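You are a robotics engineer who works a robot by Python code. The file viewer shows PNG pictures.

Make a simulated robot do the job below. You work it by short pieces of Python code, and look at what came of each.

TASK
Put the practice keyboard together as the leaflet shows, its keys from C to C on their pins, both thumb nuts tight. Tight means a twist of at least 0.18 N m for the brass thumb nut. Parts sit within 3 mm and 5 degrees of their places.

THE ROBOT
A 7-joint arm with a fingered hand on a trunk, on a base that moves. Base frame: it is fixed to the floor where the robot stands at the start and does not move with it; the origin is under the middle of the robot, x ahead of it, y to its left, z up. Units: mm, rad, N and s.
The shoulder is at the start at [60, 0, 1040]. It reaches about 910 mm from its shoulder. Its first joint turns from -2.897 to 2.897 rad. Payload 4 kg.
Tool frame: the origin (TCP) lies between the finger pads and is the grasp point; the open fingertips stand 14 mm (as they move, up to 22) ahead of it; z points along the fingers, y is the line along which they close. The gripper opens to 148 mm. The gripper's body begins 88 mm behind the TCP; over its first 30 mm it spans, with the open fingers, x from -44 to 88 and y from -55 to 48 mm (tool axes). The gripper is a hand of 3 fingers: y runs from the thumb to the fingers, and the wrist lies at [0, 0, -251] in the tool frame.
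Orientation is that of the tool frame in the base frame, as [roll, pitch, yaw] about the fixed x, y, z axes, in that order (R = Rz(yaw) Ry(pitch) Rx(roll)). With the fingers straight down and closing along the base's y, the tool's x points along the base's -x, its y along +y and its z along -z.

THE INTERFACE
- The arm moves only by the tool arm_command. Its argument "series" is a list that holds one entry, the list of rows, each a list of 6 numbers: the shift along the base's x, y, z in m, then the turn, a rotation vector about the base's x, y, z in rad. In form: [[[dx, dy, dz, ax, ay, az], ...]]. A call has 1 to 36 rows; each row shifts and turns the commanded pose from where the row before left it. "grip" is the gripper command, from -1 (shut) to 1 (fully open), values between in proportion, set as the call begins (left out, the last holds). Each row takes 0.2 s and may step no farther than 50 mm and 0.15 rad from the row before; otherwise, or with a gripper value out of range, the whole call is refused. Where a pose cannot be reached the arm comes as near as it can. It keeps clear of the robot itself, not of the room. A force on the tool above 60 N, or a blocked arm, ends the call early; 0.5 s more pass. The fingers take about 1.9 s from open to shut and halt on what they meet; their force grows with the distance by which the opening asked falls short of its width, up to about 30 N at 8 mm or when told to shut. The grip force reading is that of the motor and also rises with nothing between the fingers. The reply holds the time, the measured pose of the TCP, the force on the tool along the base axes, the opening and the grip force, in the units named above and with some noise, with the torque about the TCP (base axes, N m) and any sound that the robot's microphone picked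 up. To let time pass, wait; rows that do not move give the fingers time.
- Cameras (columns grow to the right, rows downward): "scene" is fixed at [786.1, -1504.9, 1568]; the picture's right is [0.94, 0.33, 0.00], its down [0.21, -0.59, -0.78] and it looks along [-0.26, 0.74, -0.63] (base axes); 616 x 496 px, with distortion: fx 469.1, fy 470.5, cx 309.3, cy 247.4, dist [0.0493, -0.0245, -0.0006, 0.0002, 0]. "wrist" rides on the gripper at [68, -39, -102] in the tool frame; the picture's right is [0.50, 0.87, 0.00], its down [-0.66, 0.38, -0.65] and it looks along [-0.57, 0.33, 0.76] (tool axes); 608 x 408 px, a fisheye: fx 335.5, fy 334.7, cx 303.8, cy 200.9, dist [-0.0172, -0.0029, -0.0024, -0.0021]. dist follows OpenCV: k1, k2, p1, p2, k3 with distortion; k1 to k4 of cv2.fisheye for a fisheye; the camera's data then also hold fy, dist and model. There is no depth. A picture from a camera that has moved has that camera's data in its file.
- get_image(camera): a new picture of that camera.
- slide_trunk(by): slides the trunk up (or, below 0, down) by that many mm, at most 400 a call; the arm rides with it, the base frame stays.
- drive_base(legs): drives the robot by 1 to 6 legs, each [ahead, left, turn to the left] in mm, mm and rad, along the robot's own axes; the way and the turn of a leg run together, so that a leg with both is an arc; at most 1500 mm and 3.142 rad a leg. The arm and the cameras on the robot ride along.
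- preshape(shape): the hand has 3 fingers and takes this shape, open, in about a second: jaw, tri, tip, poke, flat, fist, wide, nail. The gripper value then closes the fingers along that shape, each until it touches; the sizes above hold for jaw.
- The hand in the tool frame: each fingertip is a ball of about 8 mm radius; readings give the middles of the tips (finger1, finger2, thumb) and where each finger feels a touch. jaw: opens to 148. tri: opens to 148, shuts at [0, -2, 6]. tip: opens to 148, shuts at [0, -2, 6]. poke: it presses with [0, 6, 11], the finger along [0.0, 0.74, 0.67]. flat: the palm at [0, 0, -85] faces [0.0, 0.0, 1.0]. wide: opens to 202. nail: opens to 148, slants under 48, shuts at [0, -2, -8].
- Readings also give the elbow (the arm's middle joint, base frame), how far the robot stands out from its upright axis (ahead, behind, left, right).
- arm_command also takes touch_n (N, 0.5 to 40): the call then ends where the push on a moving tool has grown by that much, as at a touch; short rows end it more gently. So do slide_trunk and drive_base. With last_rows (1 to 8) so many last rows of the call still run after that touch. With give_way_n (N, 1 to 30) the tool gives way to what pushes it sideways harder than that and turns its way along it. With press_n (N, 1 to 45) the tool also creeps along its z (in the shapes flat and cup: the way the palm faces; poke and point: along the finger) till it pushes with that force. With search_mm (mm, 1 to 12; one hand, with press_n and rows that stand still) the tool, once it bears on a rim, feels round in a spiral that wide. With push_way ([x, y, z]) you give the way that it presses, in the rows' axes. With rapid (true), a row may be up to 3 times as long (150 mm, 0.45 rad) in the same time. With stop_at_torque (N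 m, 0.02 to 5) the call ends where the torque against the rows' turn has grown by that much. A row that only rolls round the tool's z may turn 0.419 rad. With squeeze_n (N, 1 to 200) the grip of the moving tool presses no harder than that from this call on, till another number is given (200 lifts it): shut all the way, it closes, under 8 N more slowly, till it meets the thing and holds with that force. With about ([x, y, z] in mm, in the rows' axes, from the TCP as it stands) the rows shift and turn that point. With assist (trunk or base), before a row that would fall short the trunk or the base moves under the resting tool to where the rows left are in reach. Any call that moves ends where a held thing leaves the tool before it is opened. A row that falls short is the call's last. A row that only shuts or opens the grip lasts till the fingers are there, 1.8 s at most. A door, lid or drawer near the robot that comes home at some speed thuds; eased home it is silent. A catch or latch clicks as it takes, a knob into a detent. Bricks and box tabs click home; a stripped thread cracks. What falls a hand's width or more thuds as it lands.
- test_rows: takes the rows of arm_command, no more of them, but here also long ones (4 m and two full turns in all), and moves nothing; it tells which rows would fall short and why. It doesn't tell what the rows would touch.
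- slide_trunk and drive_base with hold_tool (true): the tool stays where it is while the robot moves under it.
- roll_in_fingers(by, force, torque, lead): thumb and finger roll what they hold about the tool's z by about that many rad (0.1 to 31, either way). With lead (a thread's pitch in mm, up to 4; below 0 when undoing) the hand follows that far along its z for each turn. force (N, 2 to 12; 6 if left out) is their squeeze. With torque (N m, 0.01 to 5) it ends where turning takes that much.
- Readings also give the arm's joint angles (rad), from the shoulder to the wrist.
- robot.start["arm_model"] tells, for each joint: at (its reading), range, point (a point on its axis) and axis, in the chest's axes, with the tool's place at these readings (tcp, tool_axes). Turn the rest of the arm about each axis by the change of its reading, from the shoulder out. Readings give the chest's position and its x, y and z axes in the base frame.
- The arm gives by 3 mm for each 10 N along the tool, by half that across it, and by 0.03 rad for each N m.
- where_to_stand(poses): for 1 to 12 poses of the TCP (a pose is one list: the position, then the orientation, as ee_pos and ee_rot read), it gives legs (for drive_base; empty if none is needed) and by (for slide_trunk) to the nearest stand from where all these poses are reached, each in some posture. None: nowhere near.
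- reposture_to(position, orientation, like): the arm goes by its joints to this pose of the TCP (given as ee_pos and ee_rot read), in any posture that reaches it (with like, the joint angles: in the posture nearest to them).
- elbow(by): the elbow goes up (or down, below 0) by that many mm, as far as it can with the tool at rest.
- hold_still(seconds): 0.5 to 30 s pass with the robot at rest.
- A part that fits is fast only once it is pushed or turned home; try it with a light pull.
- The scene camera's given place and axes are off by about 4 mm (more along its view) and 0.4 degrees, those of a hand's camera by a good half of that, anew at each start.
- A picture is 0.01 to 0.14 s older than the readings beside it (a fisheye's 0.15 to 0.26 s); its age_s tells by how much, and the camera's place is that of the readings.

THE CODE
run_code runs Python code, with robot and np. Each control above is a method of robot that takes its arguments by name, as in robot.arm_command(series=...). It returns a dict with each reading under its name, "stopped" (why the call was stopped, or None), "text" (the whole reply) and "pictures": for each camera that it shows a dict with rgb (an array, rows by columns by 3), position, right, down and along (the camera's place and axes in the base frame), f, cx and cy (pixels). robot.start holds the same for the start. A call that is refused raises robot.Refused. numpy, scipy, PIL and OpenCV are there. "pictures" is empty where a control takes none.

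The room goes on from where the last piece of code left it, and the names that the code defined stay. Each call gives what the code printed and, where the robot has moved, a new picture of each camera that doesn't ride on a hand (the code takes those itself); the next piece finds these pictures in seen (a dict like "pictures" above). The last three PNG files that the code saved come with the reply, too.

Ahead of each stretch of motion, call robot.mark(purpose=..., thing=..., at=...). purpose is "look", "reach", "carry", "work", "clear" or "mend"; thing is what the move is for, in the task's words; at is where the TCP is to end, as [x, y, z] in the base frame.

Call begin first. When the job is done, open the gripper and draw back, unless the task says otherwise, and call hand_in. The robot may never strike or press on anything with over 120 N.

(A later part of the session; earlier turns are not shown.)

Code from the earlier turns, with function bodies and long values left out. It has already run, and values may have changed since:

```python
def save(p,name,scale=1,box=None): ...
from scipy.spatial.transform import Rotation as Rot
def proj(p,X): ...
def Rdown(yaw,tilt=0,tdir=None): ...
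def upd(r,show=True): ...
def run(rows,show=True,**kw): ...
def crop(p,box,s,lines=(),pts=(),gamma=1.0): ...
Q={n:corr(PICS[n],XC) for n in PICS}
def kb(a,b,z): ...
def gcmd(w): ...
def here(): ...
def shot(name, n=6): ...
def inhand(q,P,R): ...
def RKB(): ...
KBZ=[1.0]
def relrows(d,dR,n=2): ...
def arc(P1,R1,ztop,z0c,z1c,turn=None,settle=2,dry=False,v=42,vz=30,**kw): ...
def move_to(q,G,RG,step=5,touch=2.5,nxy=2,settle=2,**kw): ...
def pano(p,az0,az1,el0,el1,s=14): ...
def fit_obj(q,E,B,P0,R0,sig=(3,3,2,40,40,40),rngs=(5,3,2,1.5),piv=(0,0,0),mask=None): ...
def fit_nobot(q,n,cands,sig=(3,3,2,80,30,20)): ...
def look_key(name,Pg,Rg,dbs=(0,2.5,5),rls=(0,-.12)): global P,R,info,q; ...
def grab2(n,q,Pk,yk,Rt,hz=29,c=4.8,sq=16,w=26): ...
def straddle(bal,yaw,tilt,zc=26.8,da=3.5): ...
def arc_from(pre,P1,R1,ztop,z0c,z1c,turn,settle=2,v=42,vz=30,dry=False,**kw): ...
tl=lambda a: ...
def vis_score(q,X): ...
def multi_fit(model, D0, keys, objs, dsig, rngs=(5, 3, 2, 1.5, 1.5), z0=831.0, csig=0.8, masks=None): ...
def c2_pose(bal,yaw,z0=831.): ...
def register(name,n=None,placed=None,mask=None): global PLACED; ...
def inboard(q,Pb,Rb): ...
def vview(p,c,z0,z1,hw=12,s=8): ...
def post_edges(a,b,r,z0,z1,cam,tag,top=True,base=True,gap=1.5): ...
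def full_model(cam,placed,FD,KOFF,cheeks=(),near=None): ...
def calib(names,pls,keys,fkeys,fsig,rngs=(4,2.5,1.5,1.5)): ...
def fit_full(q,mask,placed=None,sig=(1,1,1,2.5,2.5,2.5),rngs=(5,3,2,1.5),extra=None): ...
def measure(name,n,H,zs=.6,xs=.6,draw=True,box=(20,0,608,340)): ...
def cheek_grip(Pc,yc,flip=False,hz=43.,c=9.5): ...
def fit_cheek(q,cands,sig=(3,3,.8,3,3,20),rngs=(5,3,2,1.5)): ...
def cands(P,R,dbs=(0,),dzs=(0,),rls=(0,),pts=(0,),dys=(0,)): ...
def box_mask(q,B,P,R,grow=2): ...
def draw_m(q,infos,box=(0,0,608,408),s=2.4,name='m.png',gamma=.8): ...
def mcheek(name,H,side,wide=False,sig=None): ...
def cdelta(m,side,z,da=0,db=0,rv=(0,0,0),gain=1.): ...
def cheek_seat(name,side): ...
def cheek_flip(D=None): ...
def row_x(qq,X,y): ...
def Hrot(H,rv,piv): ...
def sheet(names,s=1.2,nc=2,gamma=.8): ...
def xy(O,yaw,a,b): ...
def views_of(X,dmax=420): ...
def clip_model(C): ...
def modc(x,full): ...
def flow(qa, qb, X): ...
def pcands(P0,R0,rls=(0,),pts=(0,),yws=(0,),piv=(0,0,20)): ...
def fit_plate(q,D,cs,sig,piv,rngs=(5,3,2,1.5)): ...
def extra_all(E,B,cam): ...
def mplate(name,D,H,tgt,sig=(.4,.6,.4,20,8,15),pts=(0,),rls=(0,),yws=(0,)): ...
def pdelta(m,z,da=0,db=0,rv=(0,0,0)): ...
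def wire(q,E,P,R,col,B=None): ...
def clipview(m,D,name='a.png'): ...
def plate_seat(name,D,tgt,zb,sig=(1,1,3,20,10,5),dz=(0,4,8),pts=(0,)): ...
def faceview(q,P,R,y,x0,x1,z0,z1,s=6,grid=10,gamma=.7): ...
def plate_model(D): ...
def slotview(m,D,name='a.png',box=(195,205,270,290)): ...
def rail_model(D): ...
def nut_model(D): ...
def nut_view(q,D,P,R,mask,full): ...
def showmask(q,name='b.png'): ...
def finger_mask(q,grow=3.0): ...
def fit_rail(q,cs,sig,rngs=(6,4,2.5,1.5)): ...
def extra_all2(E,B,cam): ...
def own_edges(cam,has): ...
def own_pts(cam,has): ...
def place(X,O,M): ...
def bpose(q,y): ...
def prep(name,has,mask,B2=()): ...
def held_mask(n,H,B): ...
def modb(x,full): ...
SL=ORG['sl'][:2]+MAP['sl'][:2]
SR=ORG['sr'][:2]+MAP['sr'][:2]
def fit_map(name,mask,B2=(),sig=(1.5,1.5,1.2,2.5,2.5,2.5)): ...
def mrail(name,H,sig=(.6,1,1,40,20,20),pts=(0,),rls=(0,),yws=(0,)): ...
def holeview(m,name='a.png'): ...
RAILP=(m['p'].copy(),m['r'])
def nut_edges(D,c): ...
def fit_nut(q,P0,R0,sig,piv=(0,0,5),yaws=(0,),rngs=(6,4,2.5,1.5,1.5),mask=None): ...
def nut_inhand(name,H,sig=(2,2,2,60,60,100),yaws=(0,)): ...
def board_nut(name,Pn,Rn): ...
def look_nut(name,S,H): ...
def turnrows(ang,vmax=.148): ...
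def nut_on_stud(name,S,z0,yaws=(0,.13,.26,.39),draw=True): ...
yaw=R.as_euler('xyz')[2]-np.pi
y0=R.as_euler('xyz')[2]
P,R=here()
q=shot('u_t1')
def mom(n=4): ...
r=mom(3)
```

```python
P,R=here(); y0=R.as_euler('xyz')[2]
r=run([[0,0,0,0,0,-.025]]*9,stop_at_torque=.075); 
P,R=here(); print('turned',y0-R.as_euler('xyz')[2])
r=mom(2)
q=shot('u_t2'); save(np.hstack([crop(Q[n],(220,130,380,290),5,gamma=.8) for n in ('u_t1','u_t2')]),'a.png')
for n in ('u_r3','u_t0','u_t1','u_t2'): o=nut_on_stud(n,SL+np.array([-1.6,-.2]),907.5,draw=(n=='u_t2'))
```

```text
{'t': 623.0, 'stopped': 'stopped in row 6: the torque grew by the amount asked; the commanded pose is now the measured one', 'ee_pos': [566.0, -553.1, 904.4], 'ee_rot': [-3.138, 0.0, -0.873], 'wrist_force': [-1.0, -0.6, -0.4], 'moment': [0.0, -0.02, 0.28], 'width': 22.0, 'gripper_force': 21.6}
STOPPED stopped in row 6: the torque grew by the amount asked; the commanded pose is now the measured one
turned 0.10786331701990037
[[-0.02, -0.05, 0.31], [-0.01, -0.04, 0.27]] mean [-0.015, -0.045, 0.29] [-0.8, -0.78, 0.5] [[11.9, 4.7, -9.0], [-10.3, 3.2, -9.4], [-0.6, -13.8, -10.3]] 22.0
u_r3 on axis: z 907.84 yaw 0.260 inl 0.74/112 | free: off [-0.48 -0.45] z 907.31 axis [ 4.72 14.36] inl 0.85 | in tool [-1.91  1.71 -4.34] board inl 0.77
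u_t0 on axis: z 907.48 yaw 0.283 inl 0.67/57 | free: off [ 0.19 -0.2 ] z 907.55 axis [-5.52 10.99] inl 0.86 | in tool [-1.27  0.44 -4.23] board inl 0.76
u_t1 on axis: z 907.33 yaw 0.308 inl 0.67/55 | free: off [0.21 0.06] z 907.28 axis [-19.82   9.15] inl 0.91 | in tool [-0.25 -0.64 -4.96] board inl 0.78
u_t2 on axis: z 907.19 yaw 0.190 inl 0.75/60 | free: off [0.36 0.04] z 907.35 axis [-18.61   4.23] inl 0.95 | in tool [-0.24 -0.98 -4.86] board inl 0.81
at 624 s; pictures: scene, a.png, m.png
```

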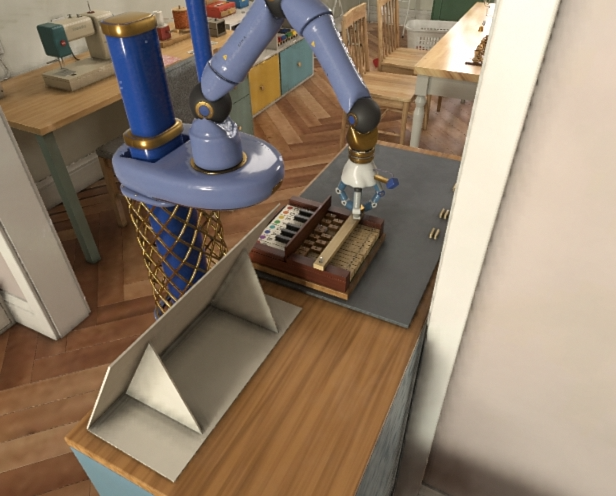

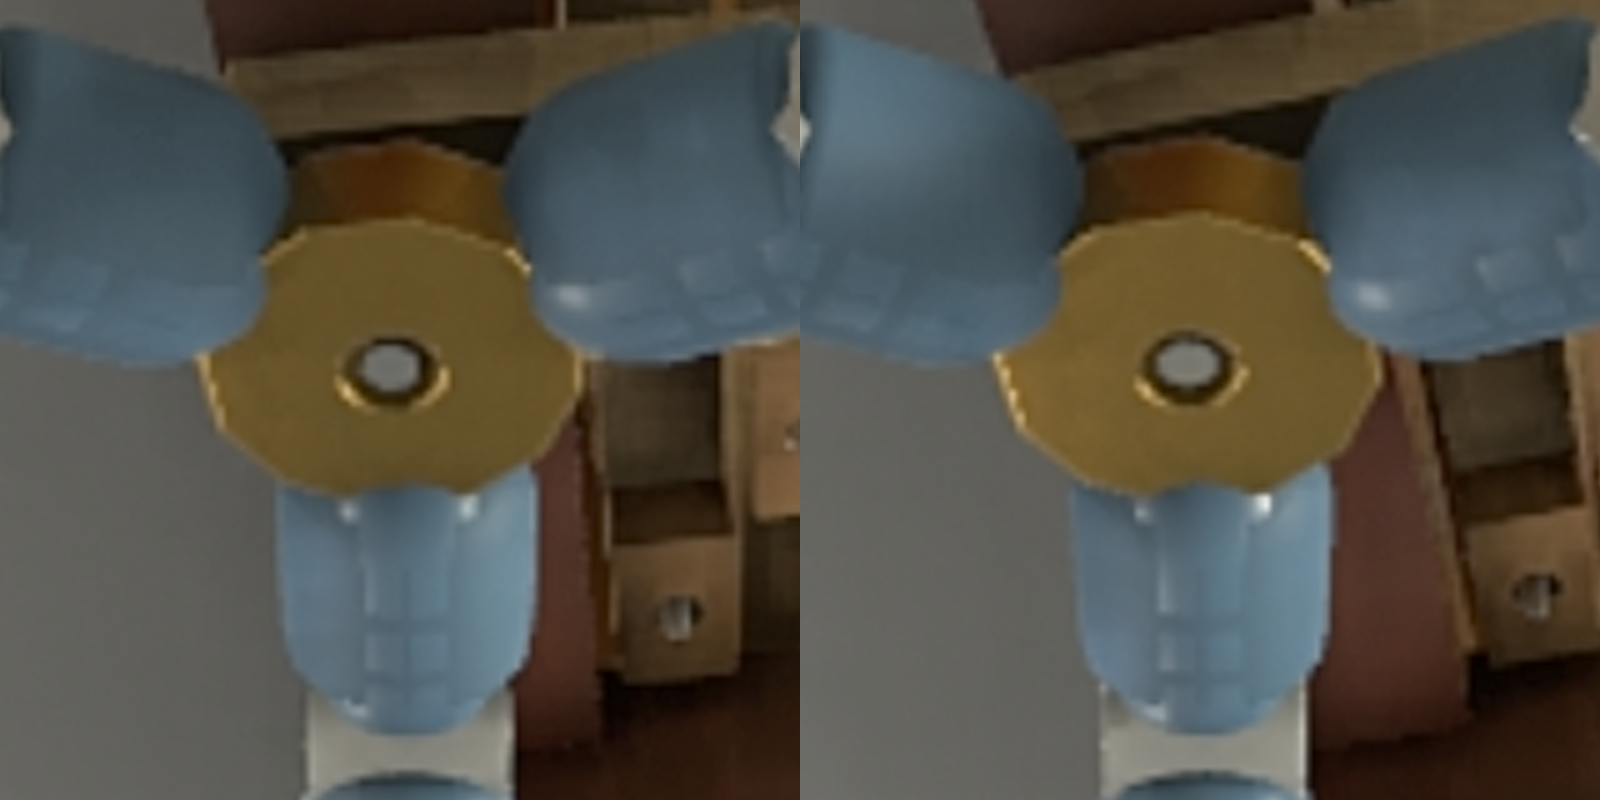

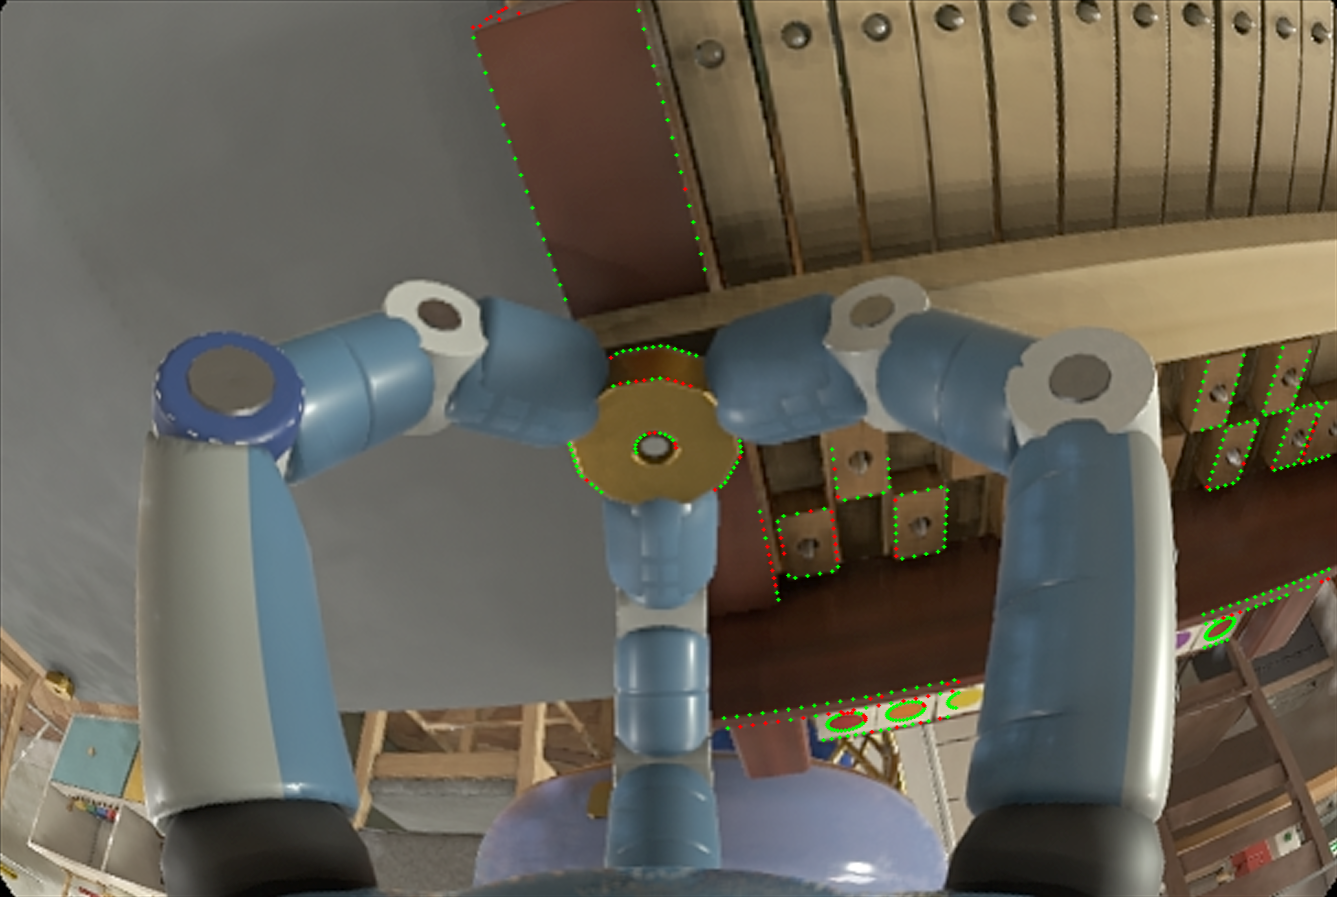

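```python
def nut_px(n,tgt):
    q=Q[n]; P,R,ik=fit_nut(q,np.array(tgt,float),Rot.identity(),(4,4,.3,1,1,200),yaws=(0,.26),mask=np.zeros((408,608),bool)); print(n,P,R.as_euler('xyz')[2]%(np.pi/6),'%.2f/%d'%(ik['inl'],ik['n'])); return P
for n in ('E_low','E_pre','C_pre2','u_r2','k3'): nut_px(n,[433.5,-41,834])
N2=np.array([434.,-41.,834.])
R1=Rdown(1.0-np.pi); G=np.array([N2[0],N2[1],860])
arc_from([((0,0,0),Rot.identity(),1)],G,R1,940,924,905,1.87,dry=True)
save(crop(seen['scene'],(300,60,460,220),6),'a.png')
```

```text
E_low [434.23 -38.54 834.02] 0.22875713298903178 0.68/125
E_pre [437.22 -38.15 833.94] 0.22685828060312985 0.62/125
C_pre2 [437.91 -39.78 833.94] 0.0064938964151064794 0.86/130
u_r2 [436.77 -38.69 834.  ] 0.3451547154682091 0.62/132
k3 [436.7  -41.   833.97] 0.14774379789601458 0.86/132
23 every row is in reach
fingertips at the last pose, as now bent (base frame): [[449.0, -33.0, 869.0], [432.0, -58.0, 870.0], [418.0, -31.0, 870.0]]
at 624 s; pictures: scene, a.png
```

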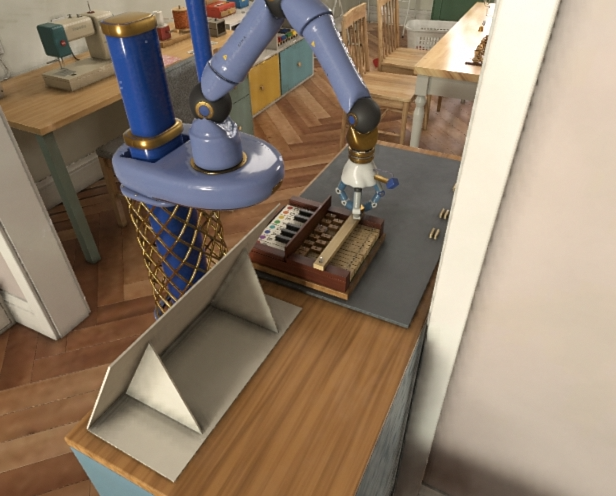

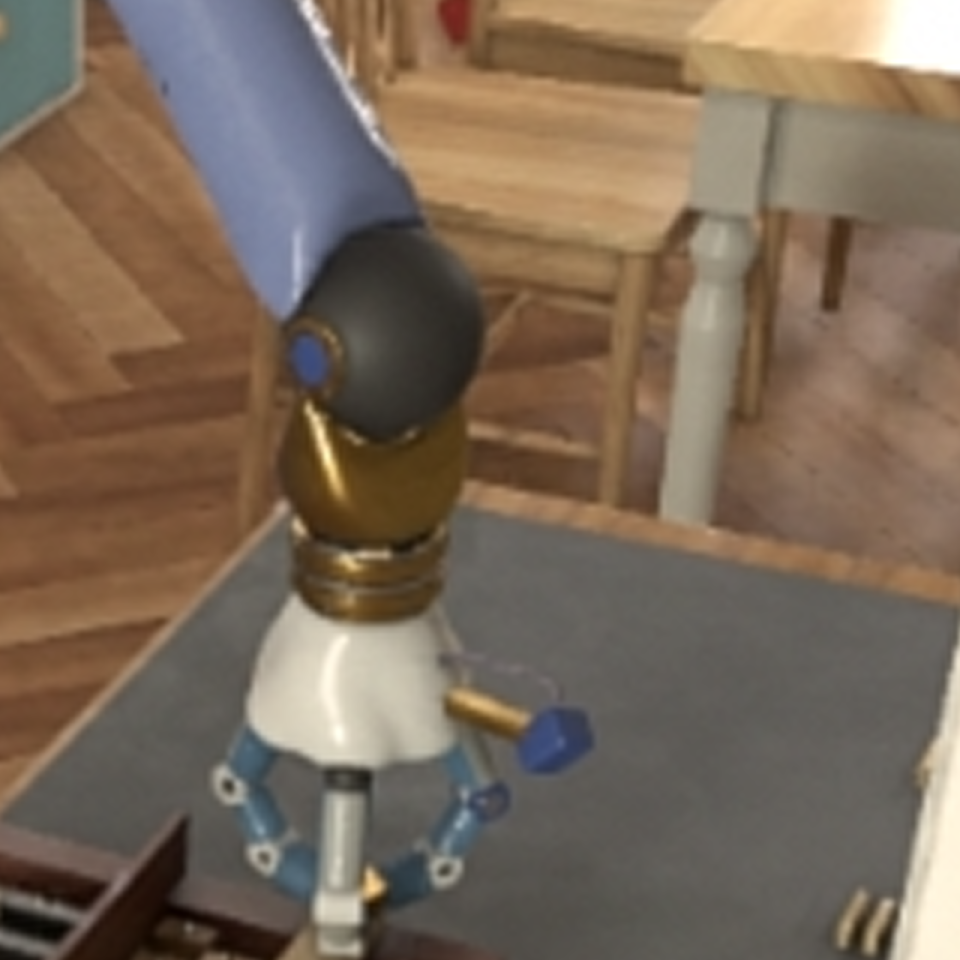

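```python
N2=np.array([436.5,-39.,834.]); R1=Rdown(1.014-np.pi); G=np.array([N2[0],N2[1],858])
P,R=here()
robot.mark(purpose="clear",thing="left thumb nut",at=[float(P[0]),float(P[1]),float(P[2])])
r=run([[0]*6],grip=gcmd(44)); print(r['width'],r.get('touch'))
robot.mark(purpose="reach",thing="second thumb nut",at=[float(v) for v in G])
r=arc(G,R1,940,924,905,turn=1.88)
q=shot('U2_pre'); Pn,Rn,ik=fit_nut(q,N2,Rot.from_euler('z',.228),(4,4,1.5,5,5,200),yaws=(0,.2,-.2))
print(Pn,Rn.as_euler('xyz'),ik['inl'],ik['n'],ik['sd'],inhand(q,Pn,Rn)[0]); draw_m(q,[ik],s=2)
```

```text
{'t': 625.2, 'stopped': None, 'ee_pos': [566.1, -552.9, 904.7], 'ee_rot': [-3.137, -0.003, -0.878], 'wrist_force': [0.0, 0.8, 0.2], 'moment': [-0.01, 0.03, 0.01], 'width': 46.9, 'gripper_force': 0.1}
46.9 [[20.1, 15.1, -0.3], None, None]
{'t': 630.2, 'stopped': None, 'ee_pos': [438.6, -39.7, 855.8], 'ee_rot': [3.139, 0.0, 1.013], 'wrist_force': [0.0, 0.4, -0.1], 'moment': [-0.01, -0.01, 0.02], 'width': 42.5, 'gripper_force': 0.1}
rows 24 err [ 1.13 -0.27 -1.91] [-1.8 -1.8 -0.7] j [-1.054, 0.787, -0.012, 1.546, 0.009, 0.808, 1.485] tips [[25.4, 15.7, -8.1], [-26.1, 15.1, -8.6], [0.4, -30.1, -7.9]] None
[437.76 -41.41 832.09] [-0.    0.    0.26] 0.6615384615384615 130 [ 0.13  0.26  0.4   4.66  4.65 22.93] [-1.74  1.19 24.  ]
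at 630 s; pictures: scene, m.png
```

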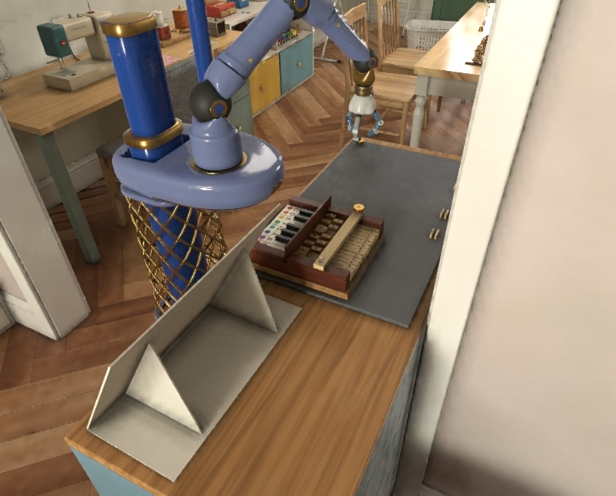

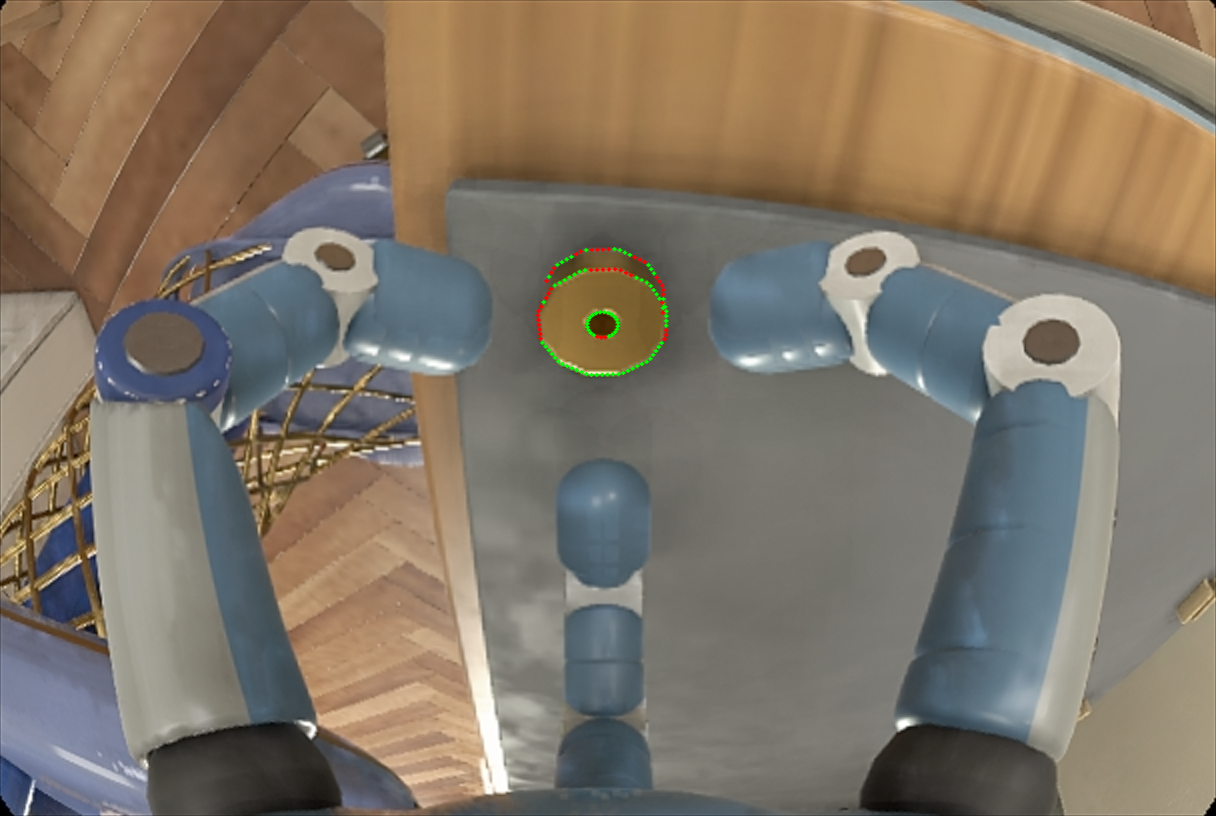

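```python
RG=Rdown(1.03-np.pi); G=Pn-RG.apply([-1.5,.7,-3.0]); print(G,q['P'])
robot.mark(purpose="reach",thing="second thumb nut",at=[float(v) for v in G])
r=move_to(q,G,RG,step=5,touch=2.5,grip=gcmd(38))
q=shot('U2_low'); Pn,Rn,ik=fit_nut(q,Pn,Rn,(3,3,2,5,5,100))
print(Pn,Rn.as_euler('xyz'),ik['inl'],ik['n'],ik['sd'],inhand(q,Pn,Rn)[0]); draw_m(q,[ik],box=(180,90,420,310),s=4)
```

```text
[437.93 -39.77 829.09] [437.63 -39.27 856.09]
{'t': 632.0, 'stopped': None, 'ee_pos': [436.2, -39.4, 830.1], 'ee_rot': [3.14, 0.0, 1.028], 'wrist_force': [0.6, 0.4, -0.6], 'moment': [0.02, 0.0, 0.0], 'width': 37.0, 'gripper_force': 0.1}
[0.0, -0.2, 0.38] [[22.9, 14.2, -8.4], [-22.7, 12.9, -8.0], [-0.4, -27.4, -8.9]] None
[437.18 -41.97 831.92] [-0.    0.    0.23] 0.6521739130434783 115 [ 0.08  0.23  0.29  4.73  4.58 20.42] [-1.57  2.28 -1.12]
at 632 s; pictures: scene, m.png
```

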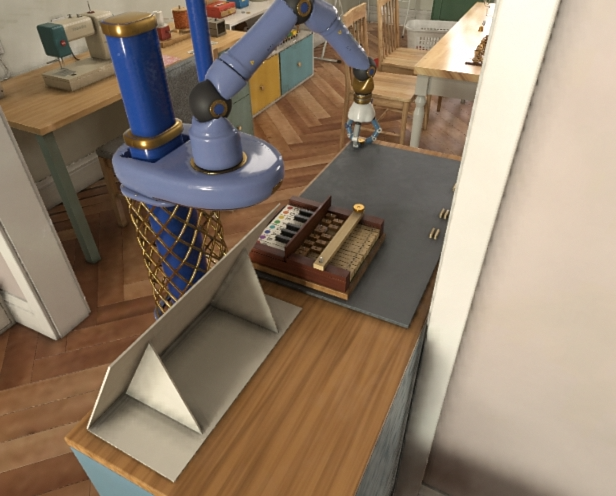

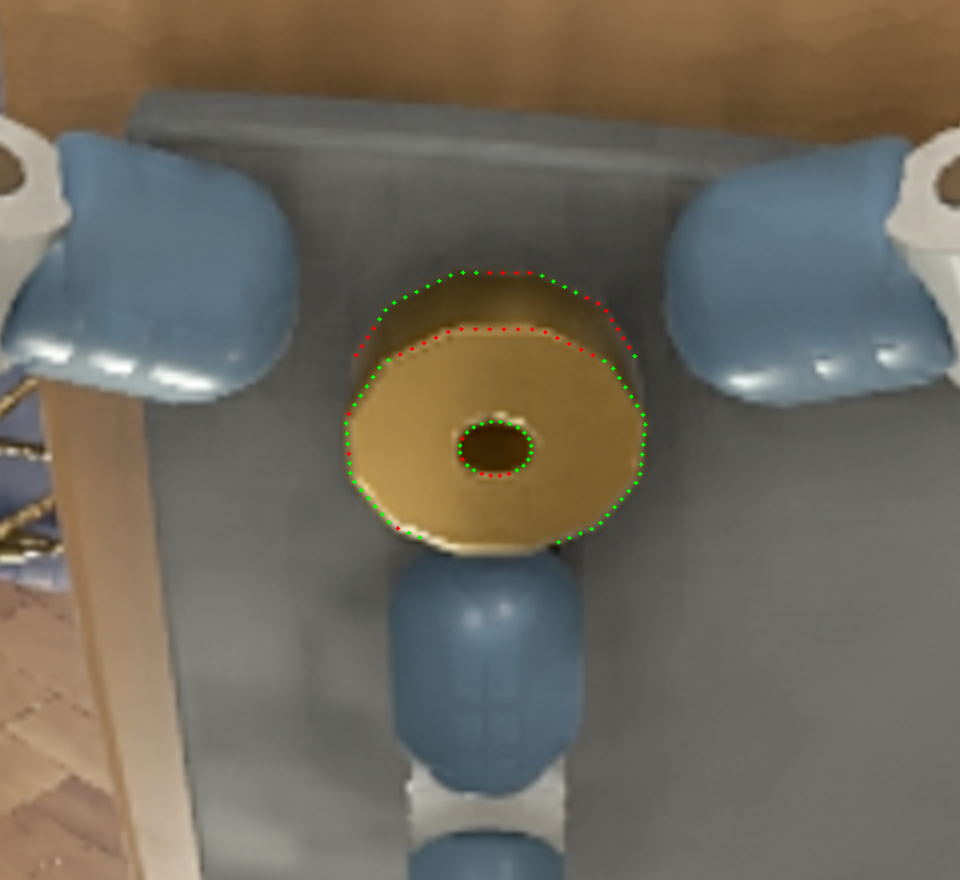

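```python
d=q['R'].apply([0.1,1.3,1.4])
r=run(relrows(d,Rot.identity(),1)+[[0]*6],show=False); print(r['ee_pos'],r['wrist_force'],r.get('touch'))
r=run([[0]*6]*3,grip=-1,squeeze_n=7); print(r['fingertips'],r.get('touch'),r['mean force'])
q,Pn,Rn,H,ik=nut_inhand('U2_grip',(np.array([-1.5,.6,-3.]),q['R'].inv()*Rn))
draw_m(q,[ik],box=(180,90,420,310),s=4)
```

```text
[437.5, -38.8, 828.5] [-0.6, -0.3, -0.3] None
{'t': 634.1, 'stopped': None, 'ee_pos': [437.5, -38.8, 828.4], 'ee_rot': [3.14, 0.0, 1.028], 'wrist_force': [-0.1, 0.4, -0.4], 'moment': [0.0, 0.02, 0.02], 'width': 22.8, 'gripper_force': 4.9}
[[16.3, 9.0, -8.0], [-16.5, 9.0, -7.9], [0.0, -20.5, -7.8]] [[11.5, 5.2, -8.4], [-11.7, 4.9, -9.6], [-0.8, -14.8, -8.7]] [-0.05, -0.05, 0.02]
nut bottom in tool [-3.66  0.34 -2.79] axis tilt x,y (mrad) [-38.45  24.48] inl 0.92/78 sd [ 0.1   0.3   0.32 11.24 11.08 20.11]
at 634 s; pictures: scene, m.png
```

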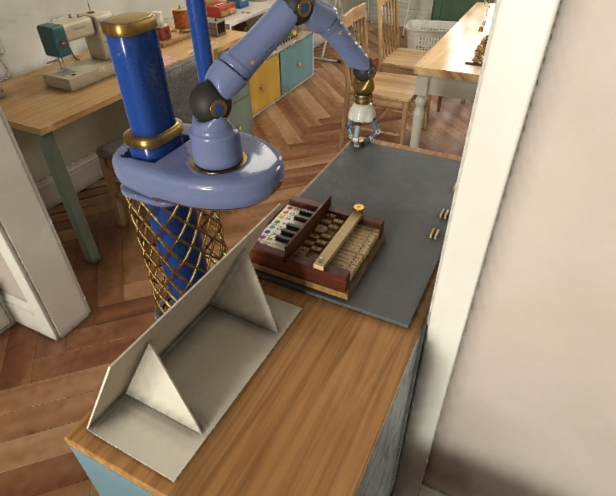

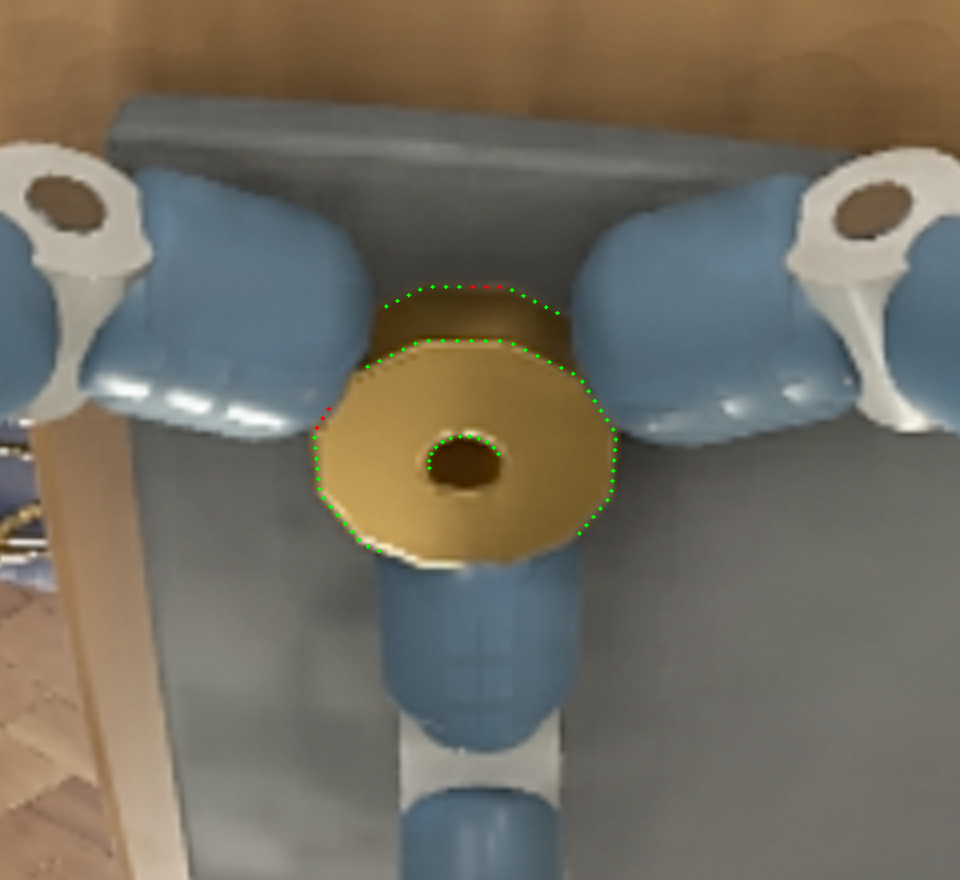

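```python
R1=Rdown(2.0-np.pi); GR=kb(SR[0],SR[1],931+KBZ[0]); G=GR-R1.apply(H[0]); print(G)
robot.mark(purpose="carry",thing="second thumb nut onto the right stud",at=[float(v) for v in G])
r=run([[0,0,.003,0,0,0],[0,0,.008,0,0,0],[0,0,.008,0,0,0]]); print(r['fingertips'],r.get('touch'))
q,Pn,Rn,H,ik=nut_inhand('U2_lift',H)
assert r['width']>20 and abs(H[0][2]+3)<2 and ik['inl']>.6
G=GR-R1.apply(H[0])
r=arc(G,R1,948,870,938,turn=.97)
q,p,H=look_nut('v_h1',SR,H)
save(crop(q,(200,110,400,300),5,gamma=.8),'a.png')
```

```text
[ 539.65 -764.29  929.51]
{'t': 635.2, 'stopped': None, 'ee_pos': [438.2, -39.8, 848.2], 'ee_rot': [3.14, -0.002, 1.028], 'wrist_force': [-0.4, -0.4, 0.6], 'moment': [0.02, 0.02, -0.01], 'width': 22.8, 'gripper_force': 4.8}
[[16.3, 9.0, -8.0], [-16.5, 9.4, -9.0], [0.0, -20.5, -7.8]] [[10.5, 5.4, -9.1], [-11.6, 5.6, -8.4], [-1.0, -14.6, -7.8]]
nut bottom in tool [-3.21  0.08 -2.93] axis tilt x,y (mrad) [-28.35  13.56] inl 0.79/80 sd [ 0.11  0.28  0.37 11.06 13.47 21.13]
{'t': 640.3, 'stopped': None, 'ee_pos': [539.7, -763.4, 927.6], 'ee_rot': [-3.135, 0.003, 2.003], 'wrist_force': [-1.2, -0.2, -0.4], 'moment': [0.0, -0.01, 0.0], 'width': 23.3, 'gripper_force': 5.0}
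rows 25 err [-0.42  1.03 -1.54] [-6.6  4.5  3.5] j [0.452, 0.648, -0.093, 1.557, 0.061, 0.941, -1.108] tips [[16.3, 9.0, -8.0], [-16.1, 8.1, -9.1], [0.1, -20.3, -9.6]] [[10.6, 6.4, -8.0], [-11.3, 5.0, -9.6], [-0.8, -13.4, -9.5]]
nut bottom in tool [-3.13  0.46 -2.8 ] axis tilt x,y (mrad) [-34.5   27.66] inl 0.68/72 sd [ 0.12  0.34  0.4  12.87 12.16 23.47]
board fit [ 0.45  0.26  0.14 -2.86 -0.74  2.21] inl 0.83/136
nut bottom in board [  64.12 -194.3   929.03] off [-0.85  1.08] axis [-36.86  19.28] yaw 1.3277542222452756 TCP [ 539.66 -763.55  927.84]
at 640 s; pictures: scene, m.png, a.png
```

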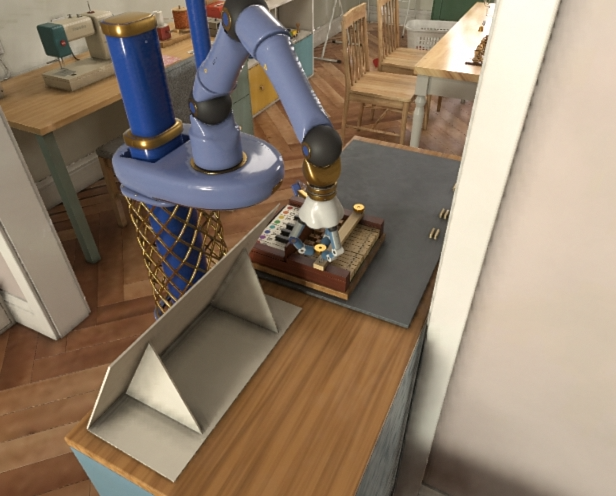

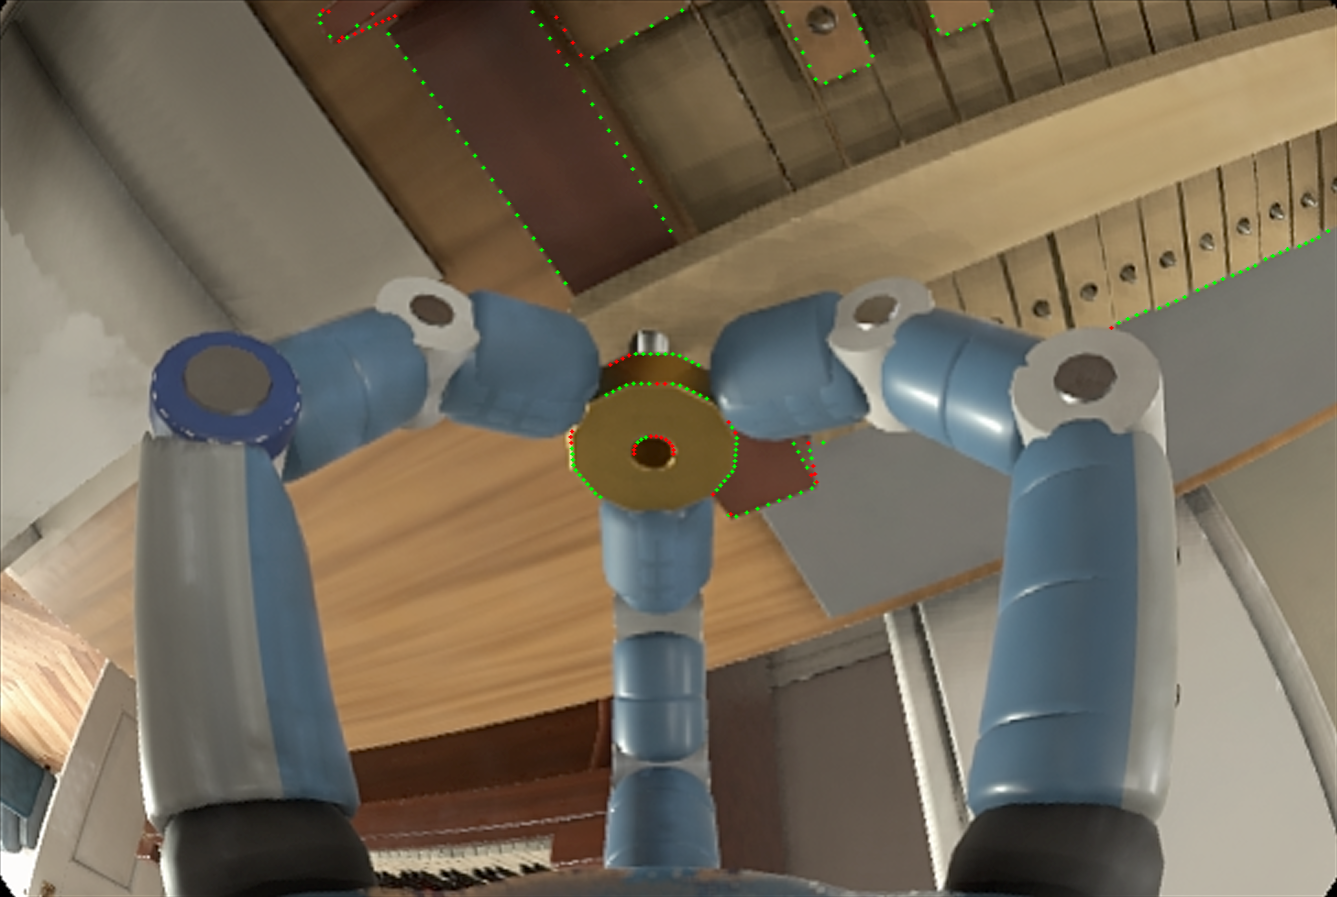

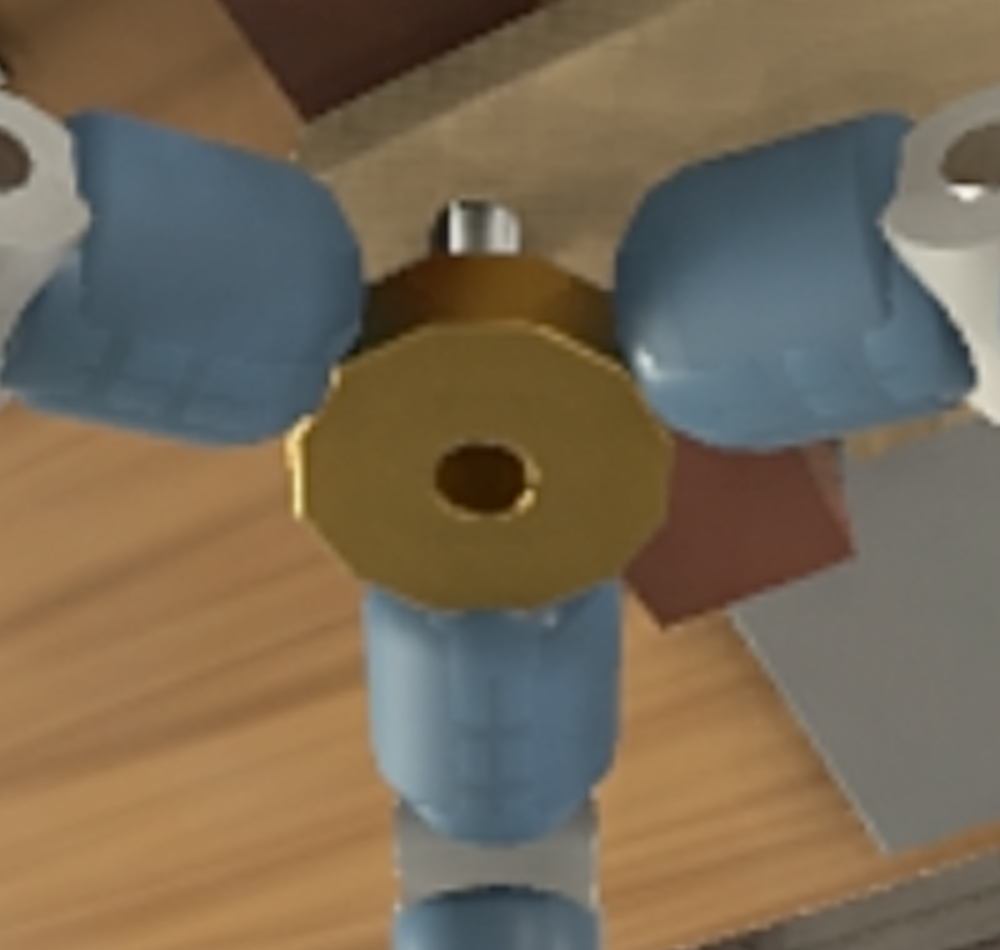

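```python
q,Pn,Rn,H,ik=nut_inhand('v_h1',H); Pb,Rb,info,mask=board_nut('v_h1',Pn,Rn); print(info['sd'])
L=[]
for z in (904.8,910,916.7):
    c=np.array([[SR[0]+3*np.cos(t),SR[1]+3*np.sin(t),z-860] for t in np.linspace(0,2*np.pi,30)]); L.append((proj(q,Pb+Rb.apply(c)),(255,0,0)))
Pr=Pb+Rb.apply(RAILP[0]-[0,0,860]); Rr=Rb*Rot.from_euler('z',RAILP[1].as_euler('xyz')[2])
e=np.array([[-121.5,12,11],[0,12,11],[0,12,0],[-121.5,12,0],[-121.5,12,11],[-121.5,-12,11],[0,-12,11]]); e=np.vstack([np.linspace(a,b,20) for a,b in zip(e[:-1],e[1:])]); L2=[(proj(q,Pr+Rr.apply(e)),(0,255,255))]
save(np.hstack([crop(q,(275,135,320,180),16,lines=L),crop(q,(240,90,360,210),6,lines=L+L2)]),'a.png')
v=Rb.inv().apply(Pn-q['position']); print('view dir',v[:2]/np.linalg.norm(v[:2]))
```

```text
nut bottom in tool [-3.23  0.53 -2.71] axis tilt x,y (mrad) [-36.12  30.6 ] inl 0.68/72 sd [ 0.12  0.33  0.4  12.9  12.11 22.46]
[0.25 0.26 0.21 1.62 1.63 1.16]
view dir [ 0.86 -0.51]
at 640 s; pictures: a.png
```

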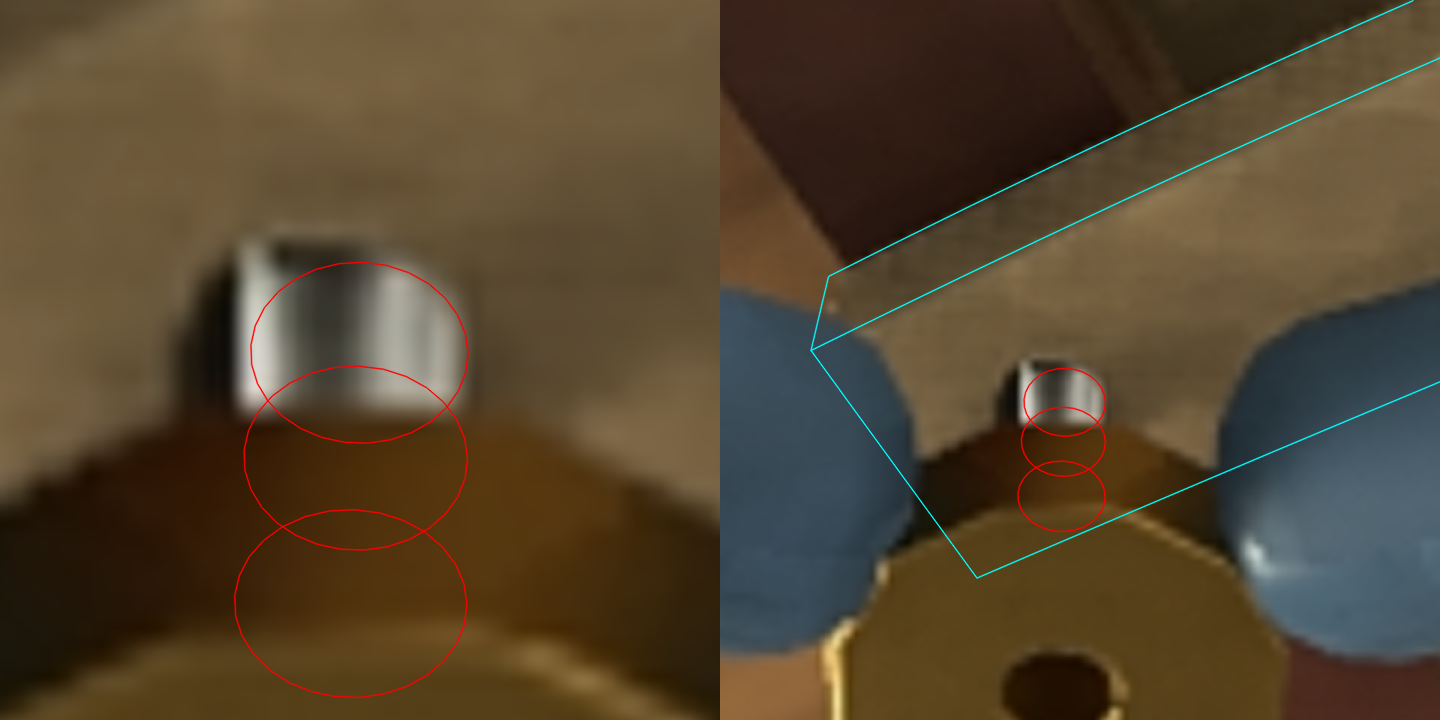

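```python
d=RKB().apply([1.15,-1.25,0])+[0,0,-7.8]
r=move_to(q,q['P']+d,Rdown(2.0-np.pi),step=3,touch=2.5)
q,p,H=look_nut('v_h2',SR,H)
Pb,Rb,info,mask=board_nut('v_h2',q['P']+q['R'].apply(H[0]),q['R']*H[1])
L=[]
for z in (904.8,):
    c=np.array([[SR[0]+3*np.cos(t),SR[1]+3*np.sin(t),z-860] for t in np.linspace(0,2*np.pi,30)]); L.append((proj(q,Pb+Rb.apply(c)),(255,0,0)))
save(crop(q,(240,130,360,250),8,lines=L),'a.png'); print(q['R'].as_euler('xyz')*1000)
```

```text
{'t': 641.5, 'stopped': None, 'ee_pos': [540.1, -766.3, 921.6], 'ee_rot': [3.138, -0.004, 2.003], 'wrist_force': [-0.2, 0.1, -0.8], 'moment': [0.0, -0.01, 0.02], 'width': 22.9, 'gripper_force': 4.9}
[-0.13, 0.06, 0.01] [[16.3, 9.0, -8.0], [-16.1, 8.1, -9.1], [0.1, -20.3, -9.6]] [[11.1, 5.6, -8.2], [-11.2, 4.4, -9.3], [-1.2, -13.7, -9.3]]
nut bottom in tool [-3.43  0.62 -2.41] axis tilt x,y (mrad) [-52.57  29.82] inl 0.75/72 sd [ 0.11  0.32  0.37 11.38 11.38 20.64]
board fit [-0.11 -0.11  0.85  0.27 -0.89  0.75] inl 0.89/132
nut bottom in board [  66.03 -196.77  921.64] off [ 1.06 -1.39] axis [-52.85  24.4 ] yaw 1.3222316918792492 TCP [ 540.39 -766.15  921.43]
[3138.28   -3.96 2003.59]
at 642 s; pictures: scene, m.png, a.png
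```

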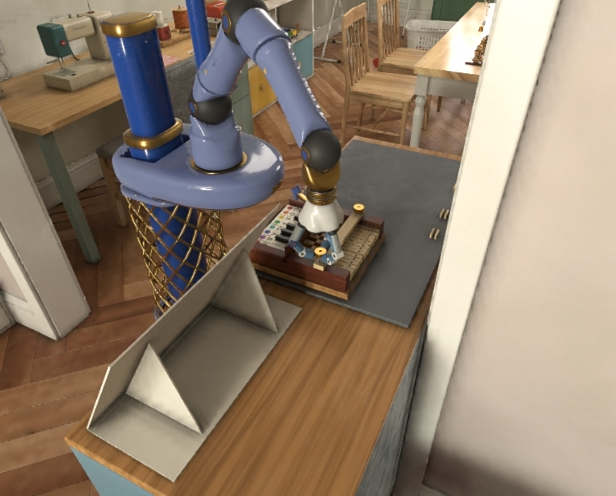

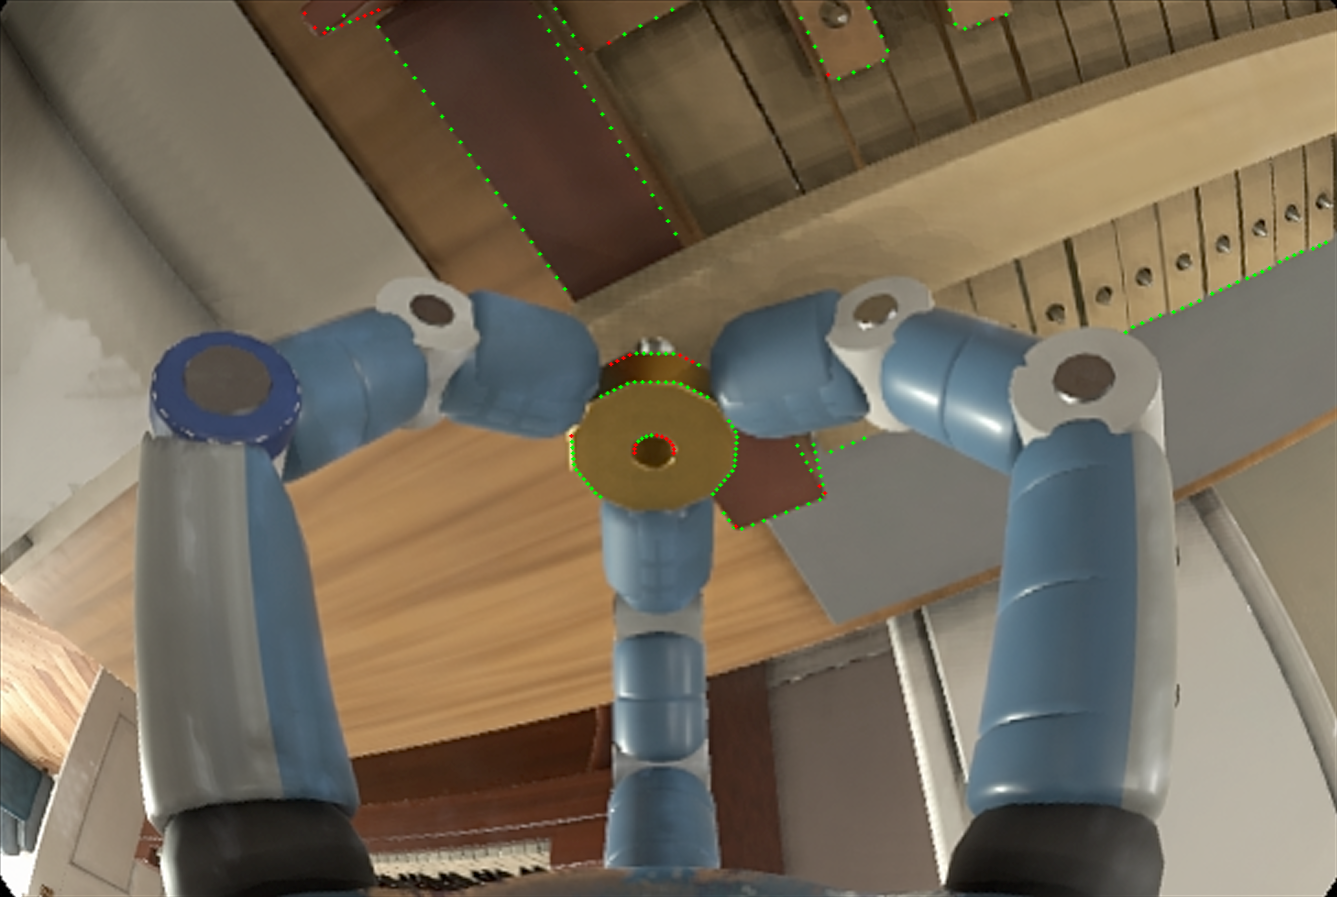

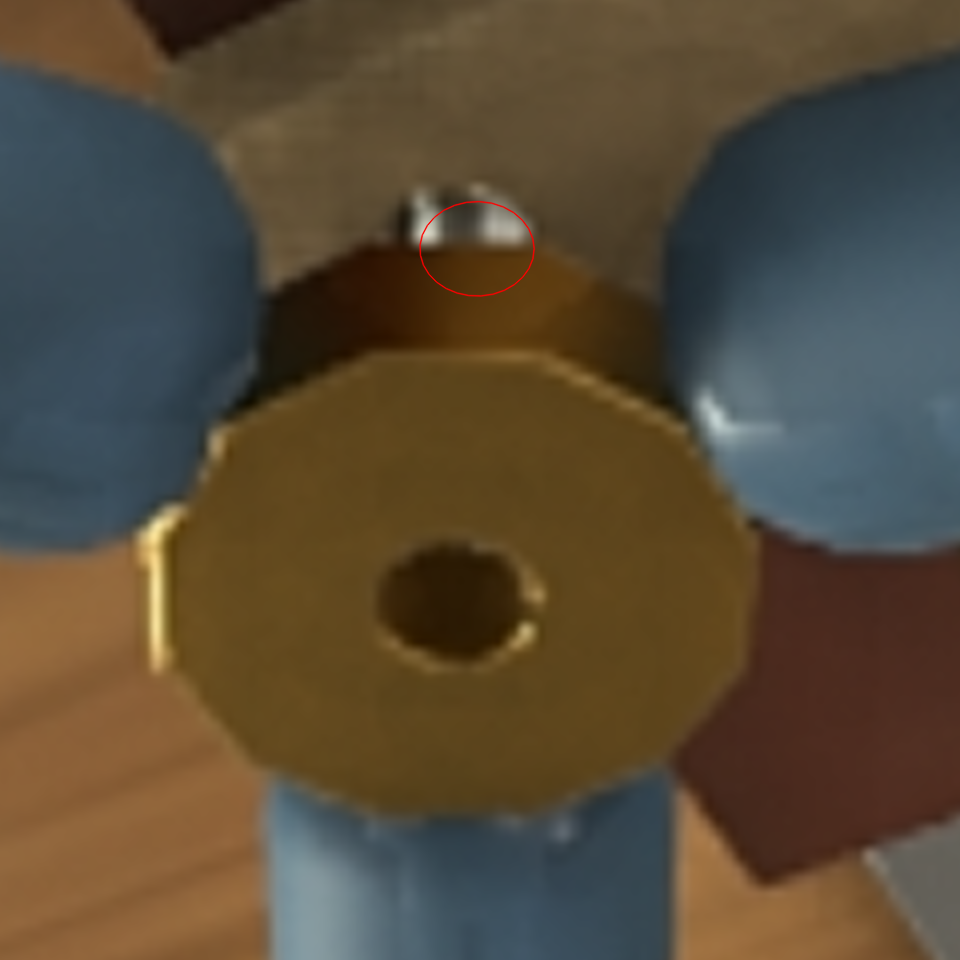

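```python
dxy=RKB().apply([-.1,.3,0])
rows=[[dxy[0]/1000,dxy[1]/1000,-.0011,0,0,0]]+[[0,0,-.0011,0,0,0]]*10+[[0]*6]*3
r=run(rows,touch_n=1.5,last_rows=3); print(r['text'])
q,p,H=look_nut('v_h3',SR,H)
```

```text
{'t': 643.9, 'stopped': None, 'ee_pos': [540.5, -765.9, 916.7], 'ee_rot': [3.138, -0.004, 2.003], 'wrist_force': [-0.3, 0.2, 0.6], 'moment': [-0.01, 0.01, 0.01], 'width': 23.0, 'gripper_force': 4.7}
t: 643.9
ee_pos: [540.5, -765.9, 916.7]
ee_rot: [3.138, -0.004, 2.003]
wrist_force: [-0.3, 0.2, 0.6]
mean force: [0.12, -0.09, 0.94]
moment: [-0.01, 0.01, 0.01]
width: 23.0
gripper_force: 4.7
shape: nail
fingertips: [[16.2, 7.6, -9.1], [-16.1, 8.1, -9.1], [0.1, -20.3, -9.6]]
touch: [[11.1, 4.3, -9.3], [-12.1, 4.8, -8.9], [-1.1, -14.5, -9.4]]
joint angles: [0.466, 0.668, -0.084, 1.557, 0.072, 0.922, -1.122]
elbow: [321.8, -591.3, 1331.6]
joints allow a turn about the tool's z of: [4.712, -2.618]
a touch in row 6; it went on from row 12
trunk travel left (down, up): [-528.0, 62.0]
robot x, y, heading: [67.3, -449.9, -0.111]
stands out: [573.0, 319.0, 310.0, 313.0]
chest position: [65.5, -452.3, 1091.4]
chest axes: [[0.9936, -0.1128, 0.0], [0.1128, 0.9936, 0.0], [0.0, 0.0, 1.0]]
nut bottom in tool [-3.82  0.82 -2.34] axis tilt x,y (mrad) [-31.21  35.85] inl 0.71/69 sd [ 0.12  0.35  0.4  12.98 12.65 21.59]
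board fit [ 0.5  -0.44  0.48  0.01 -1.01  0.44] inl 0.86/144
nut bottom in board [  65.42 -196.33  916.65] off [ 0.46 -0.96] axis [-47.56   3.47] yaw 1.3213875952193948 TCP [ 540.11 -765.75  916.17]
at 644 s; pictures: scene, m.png
```

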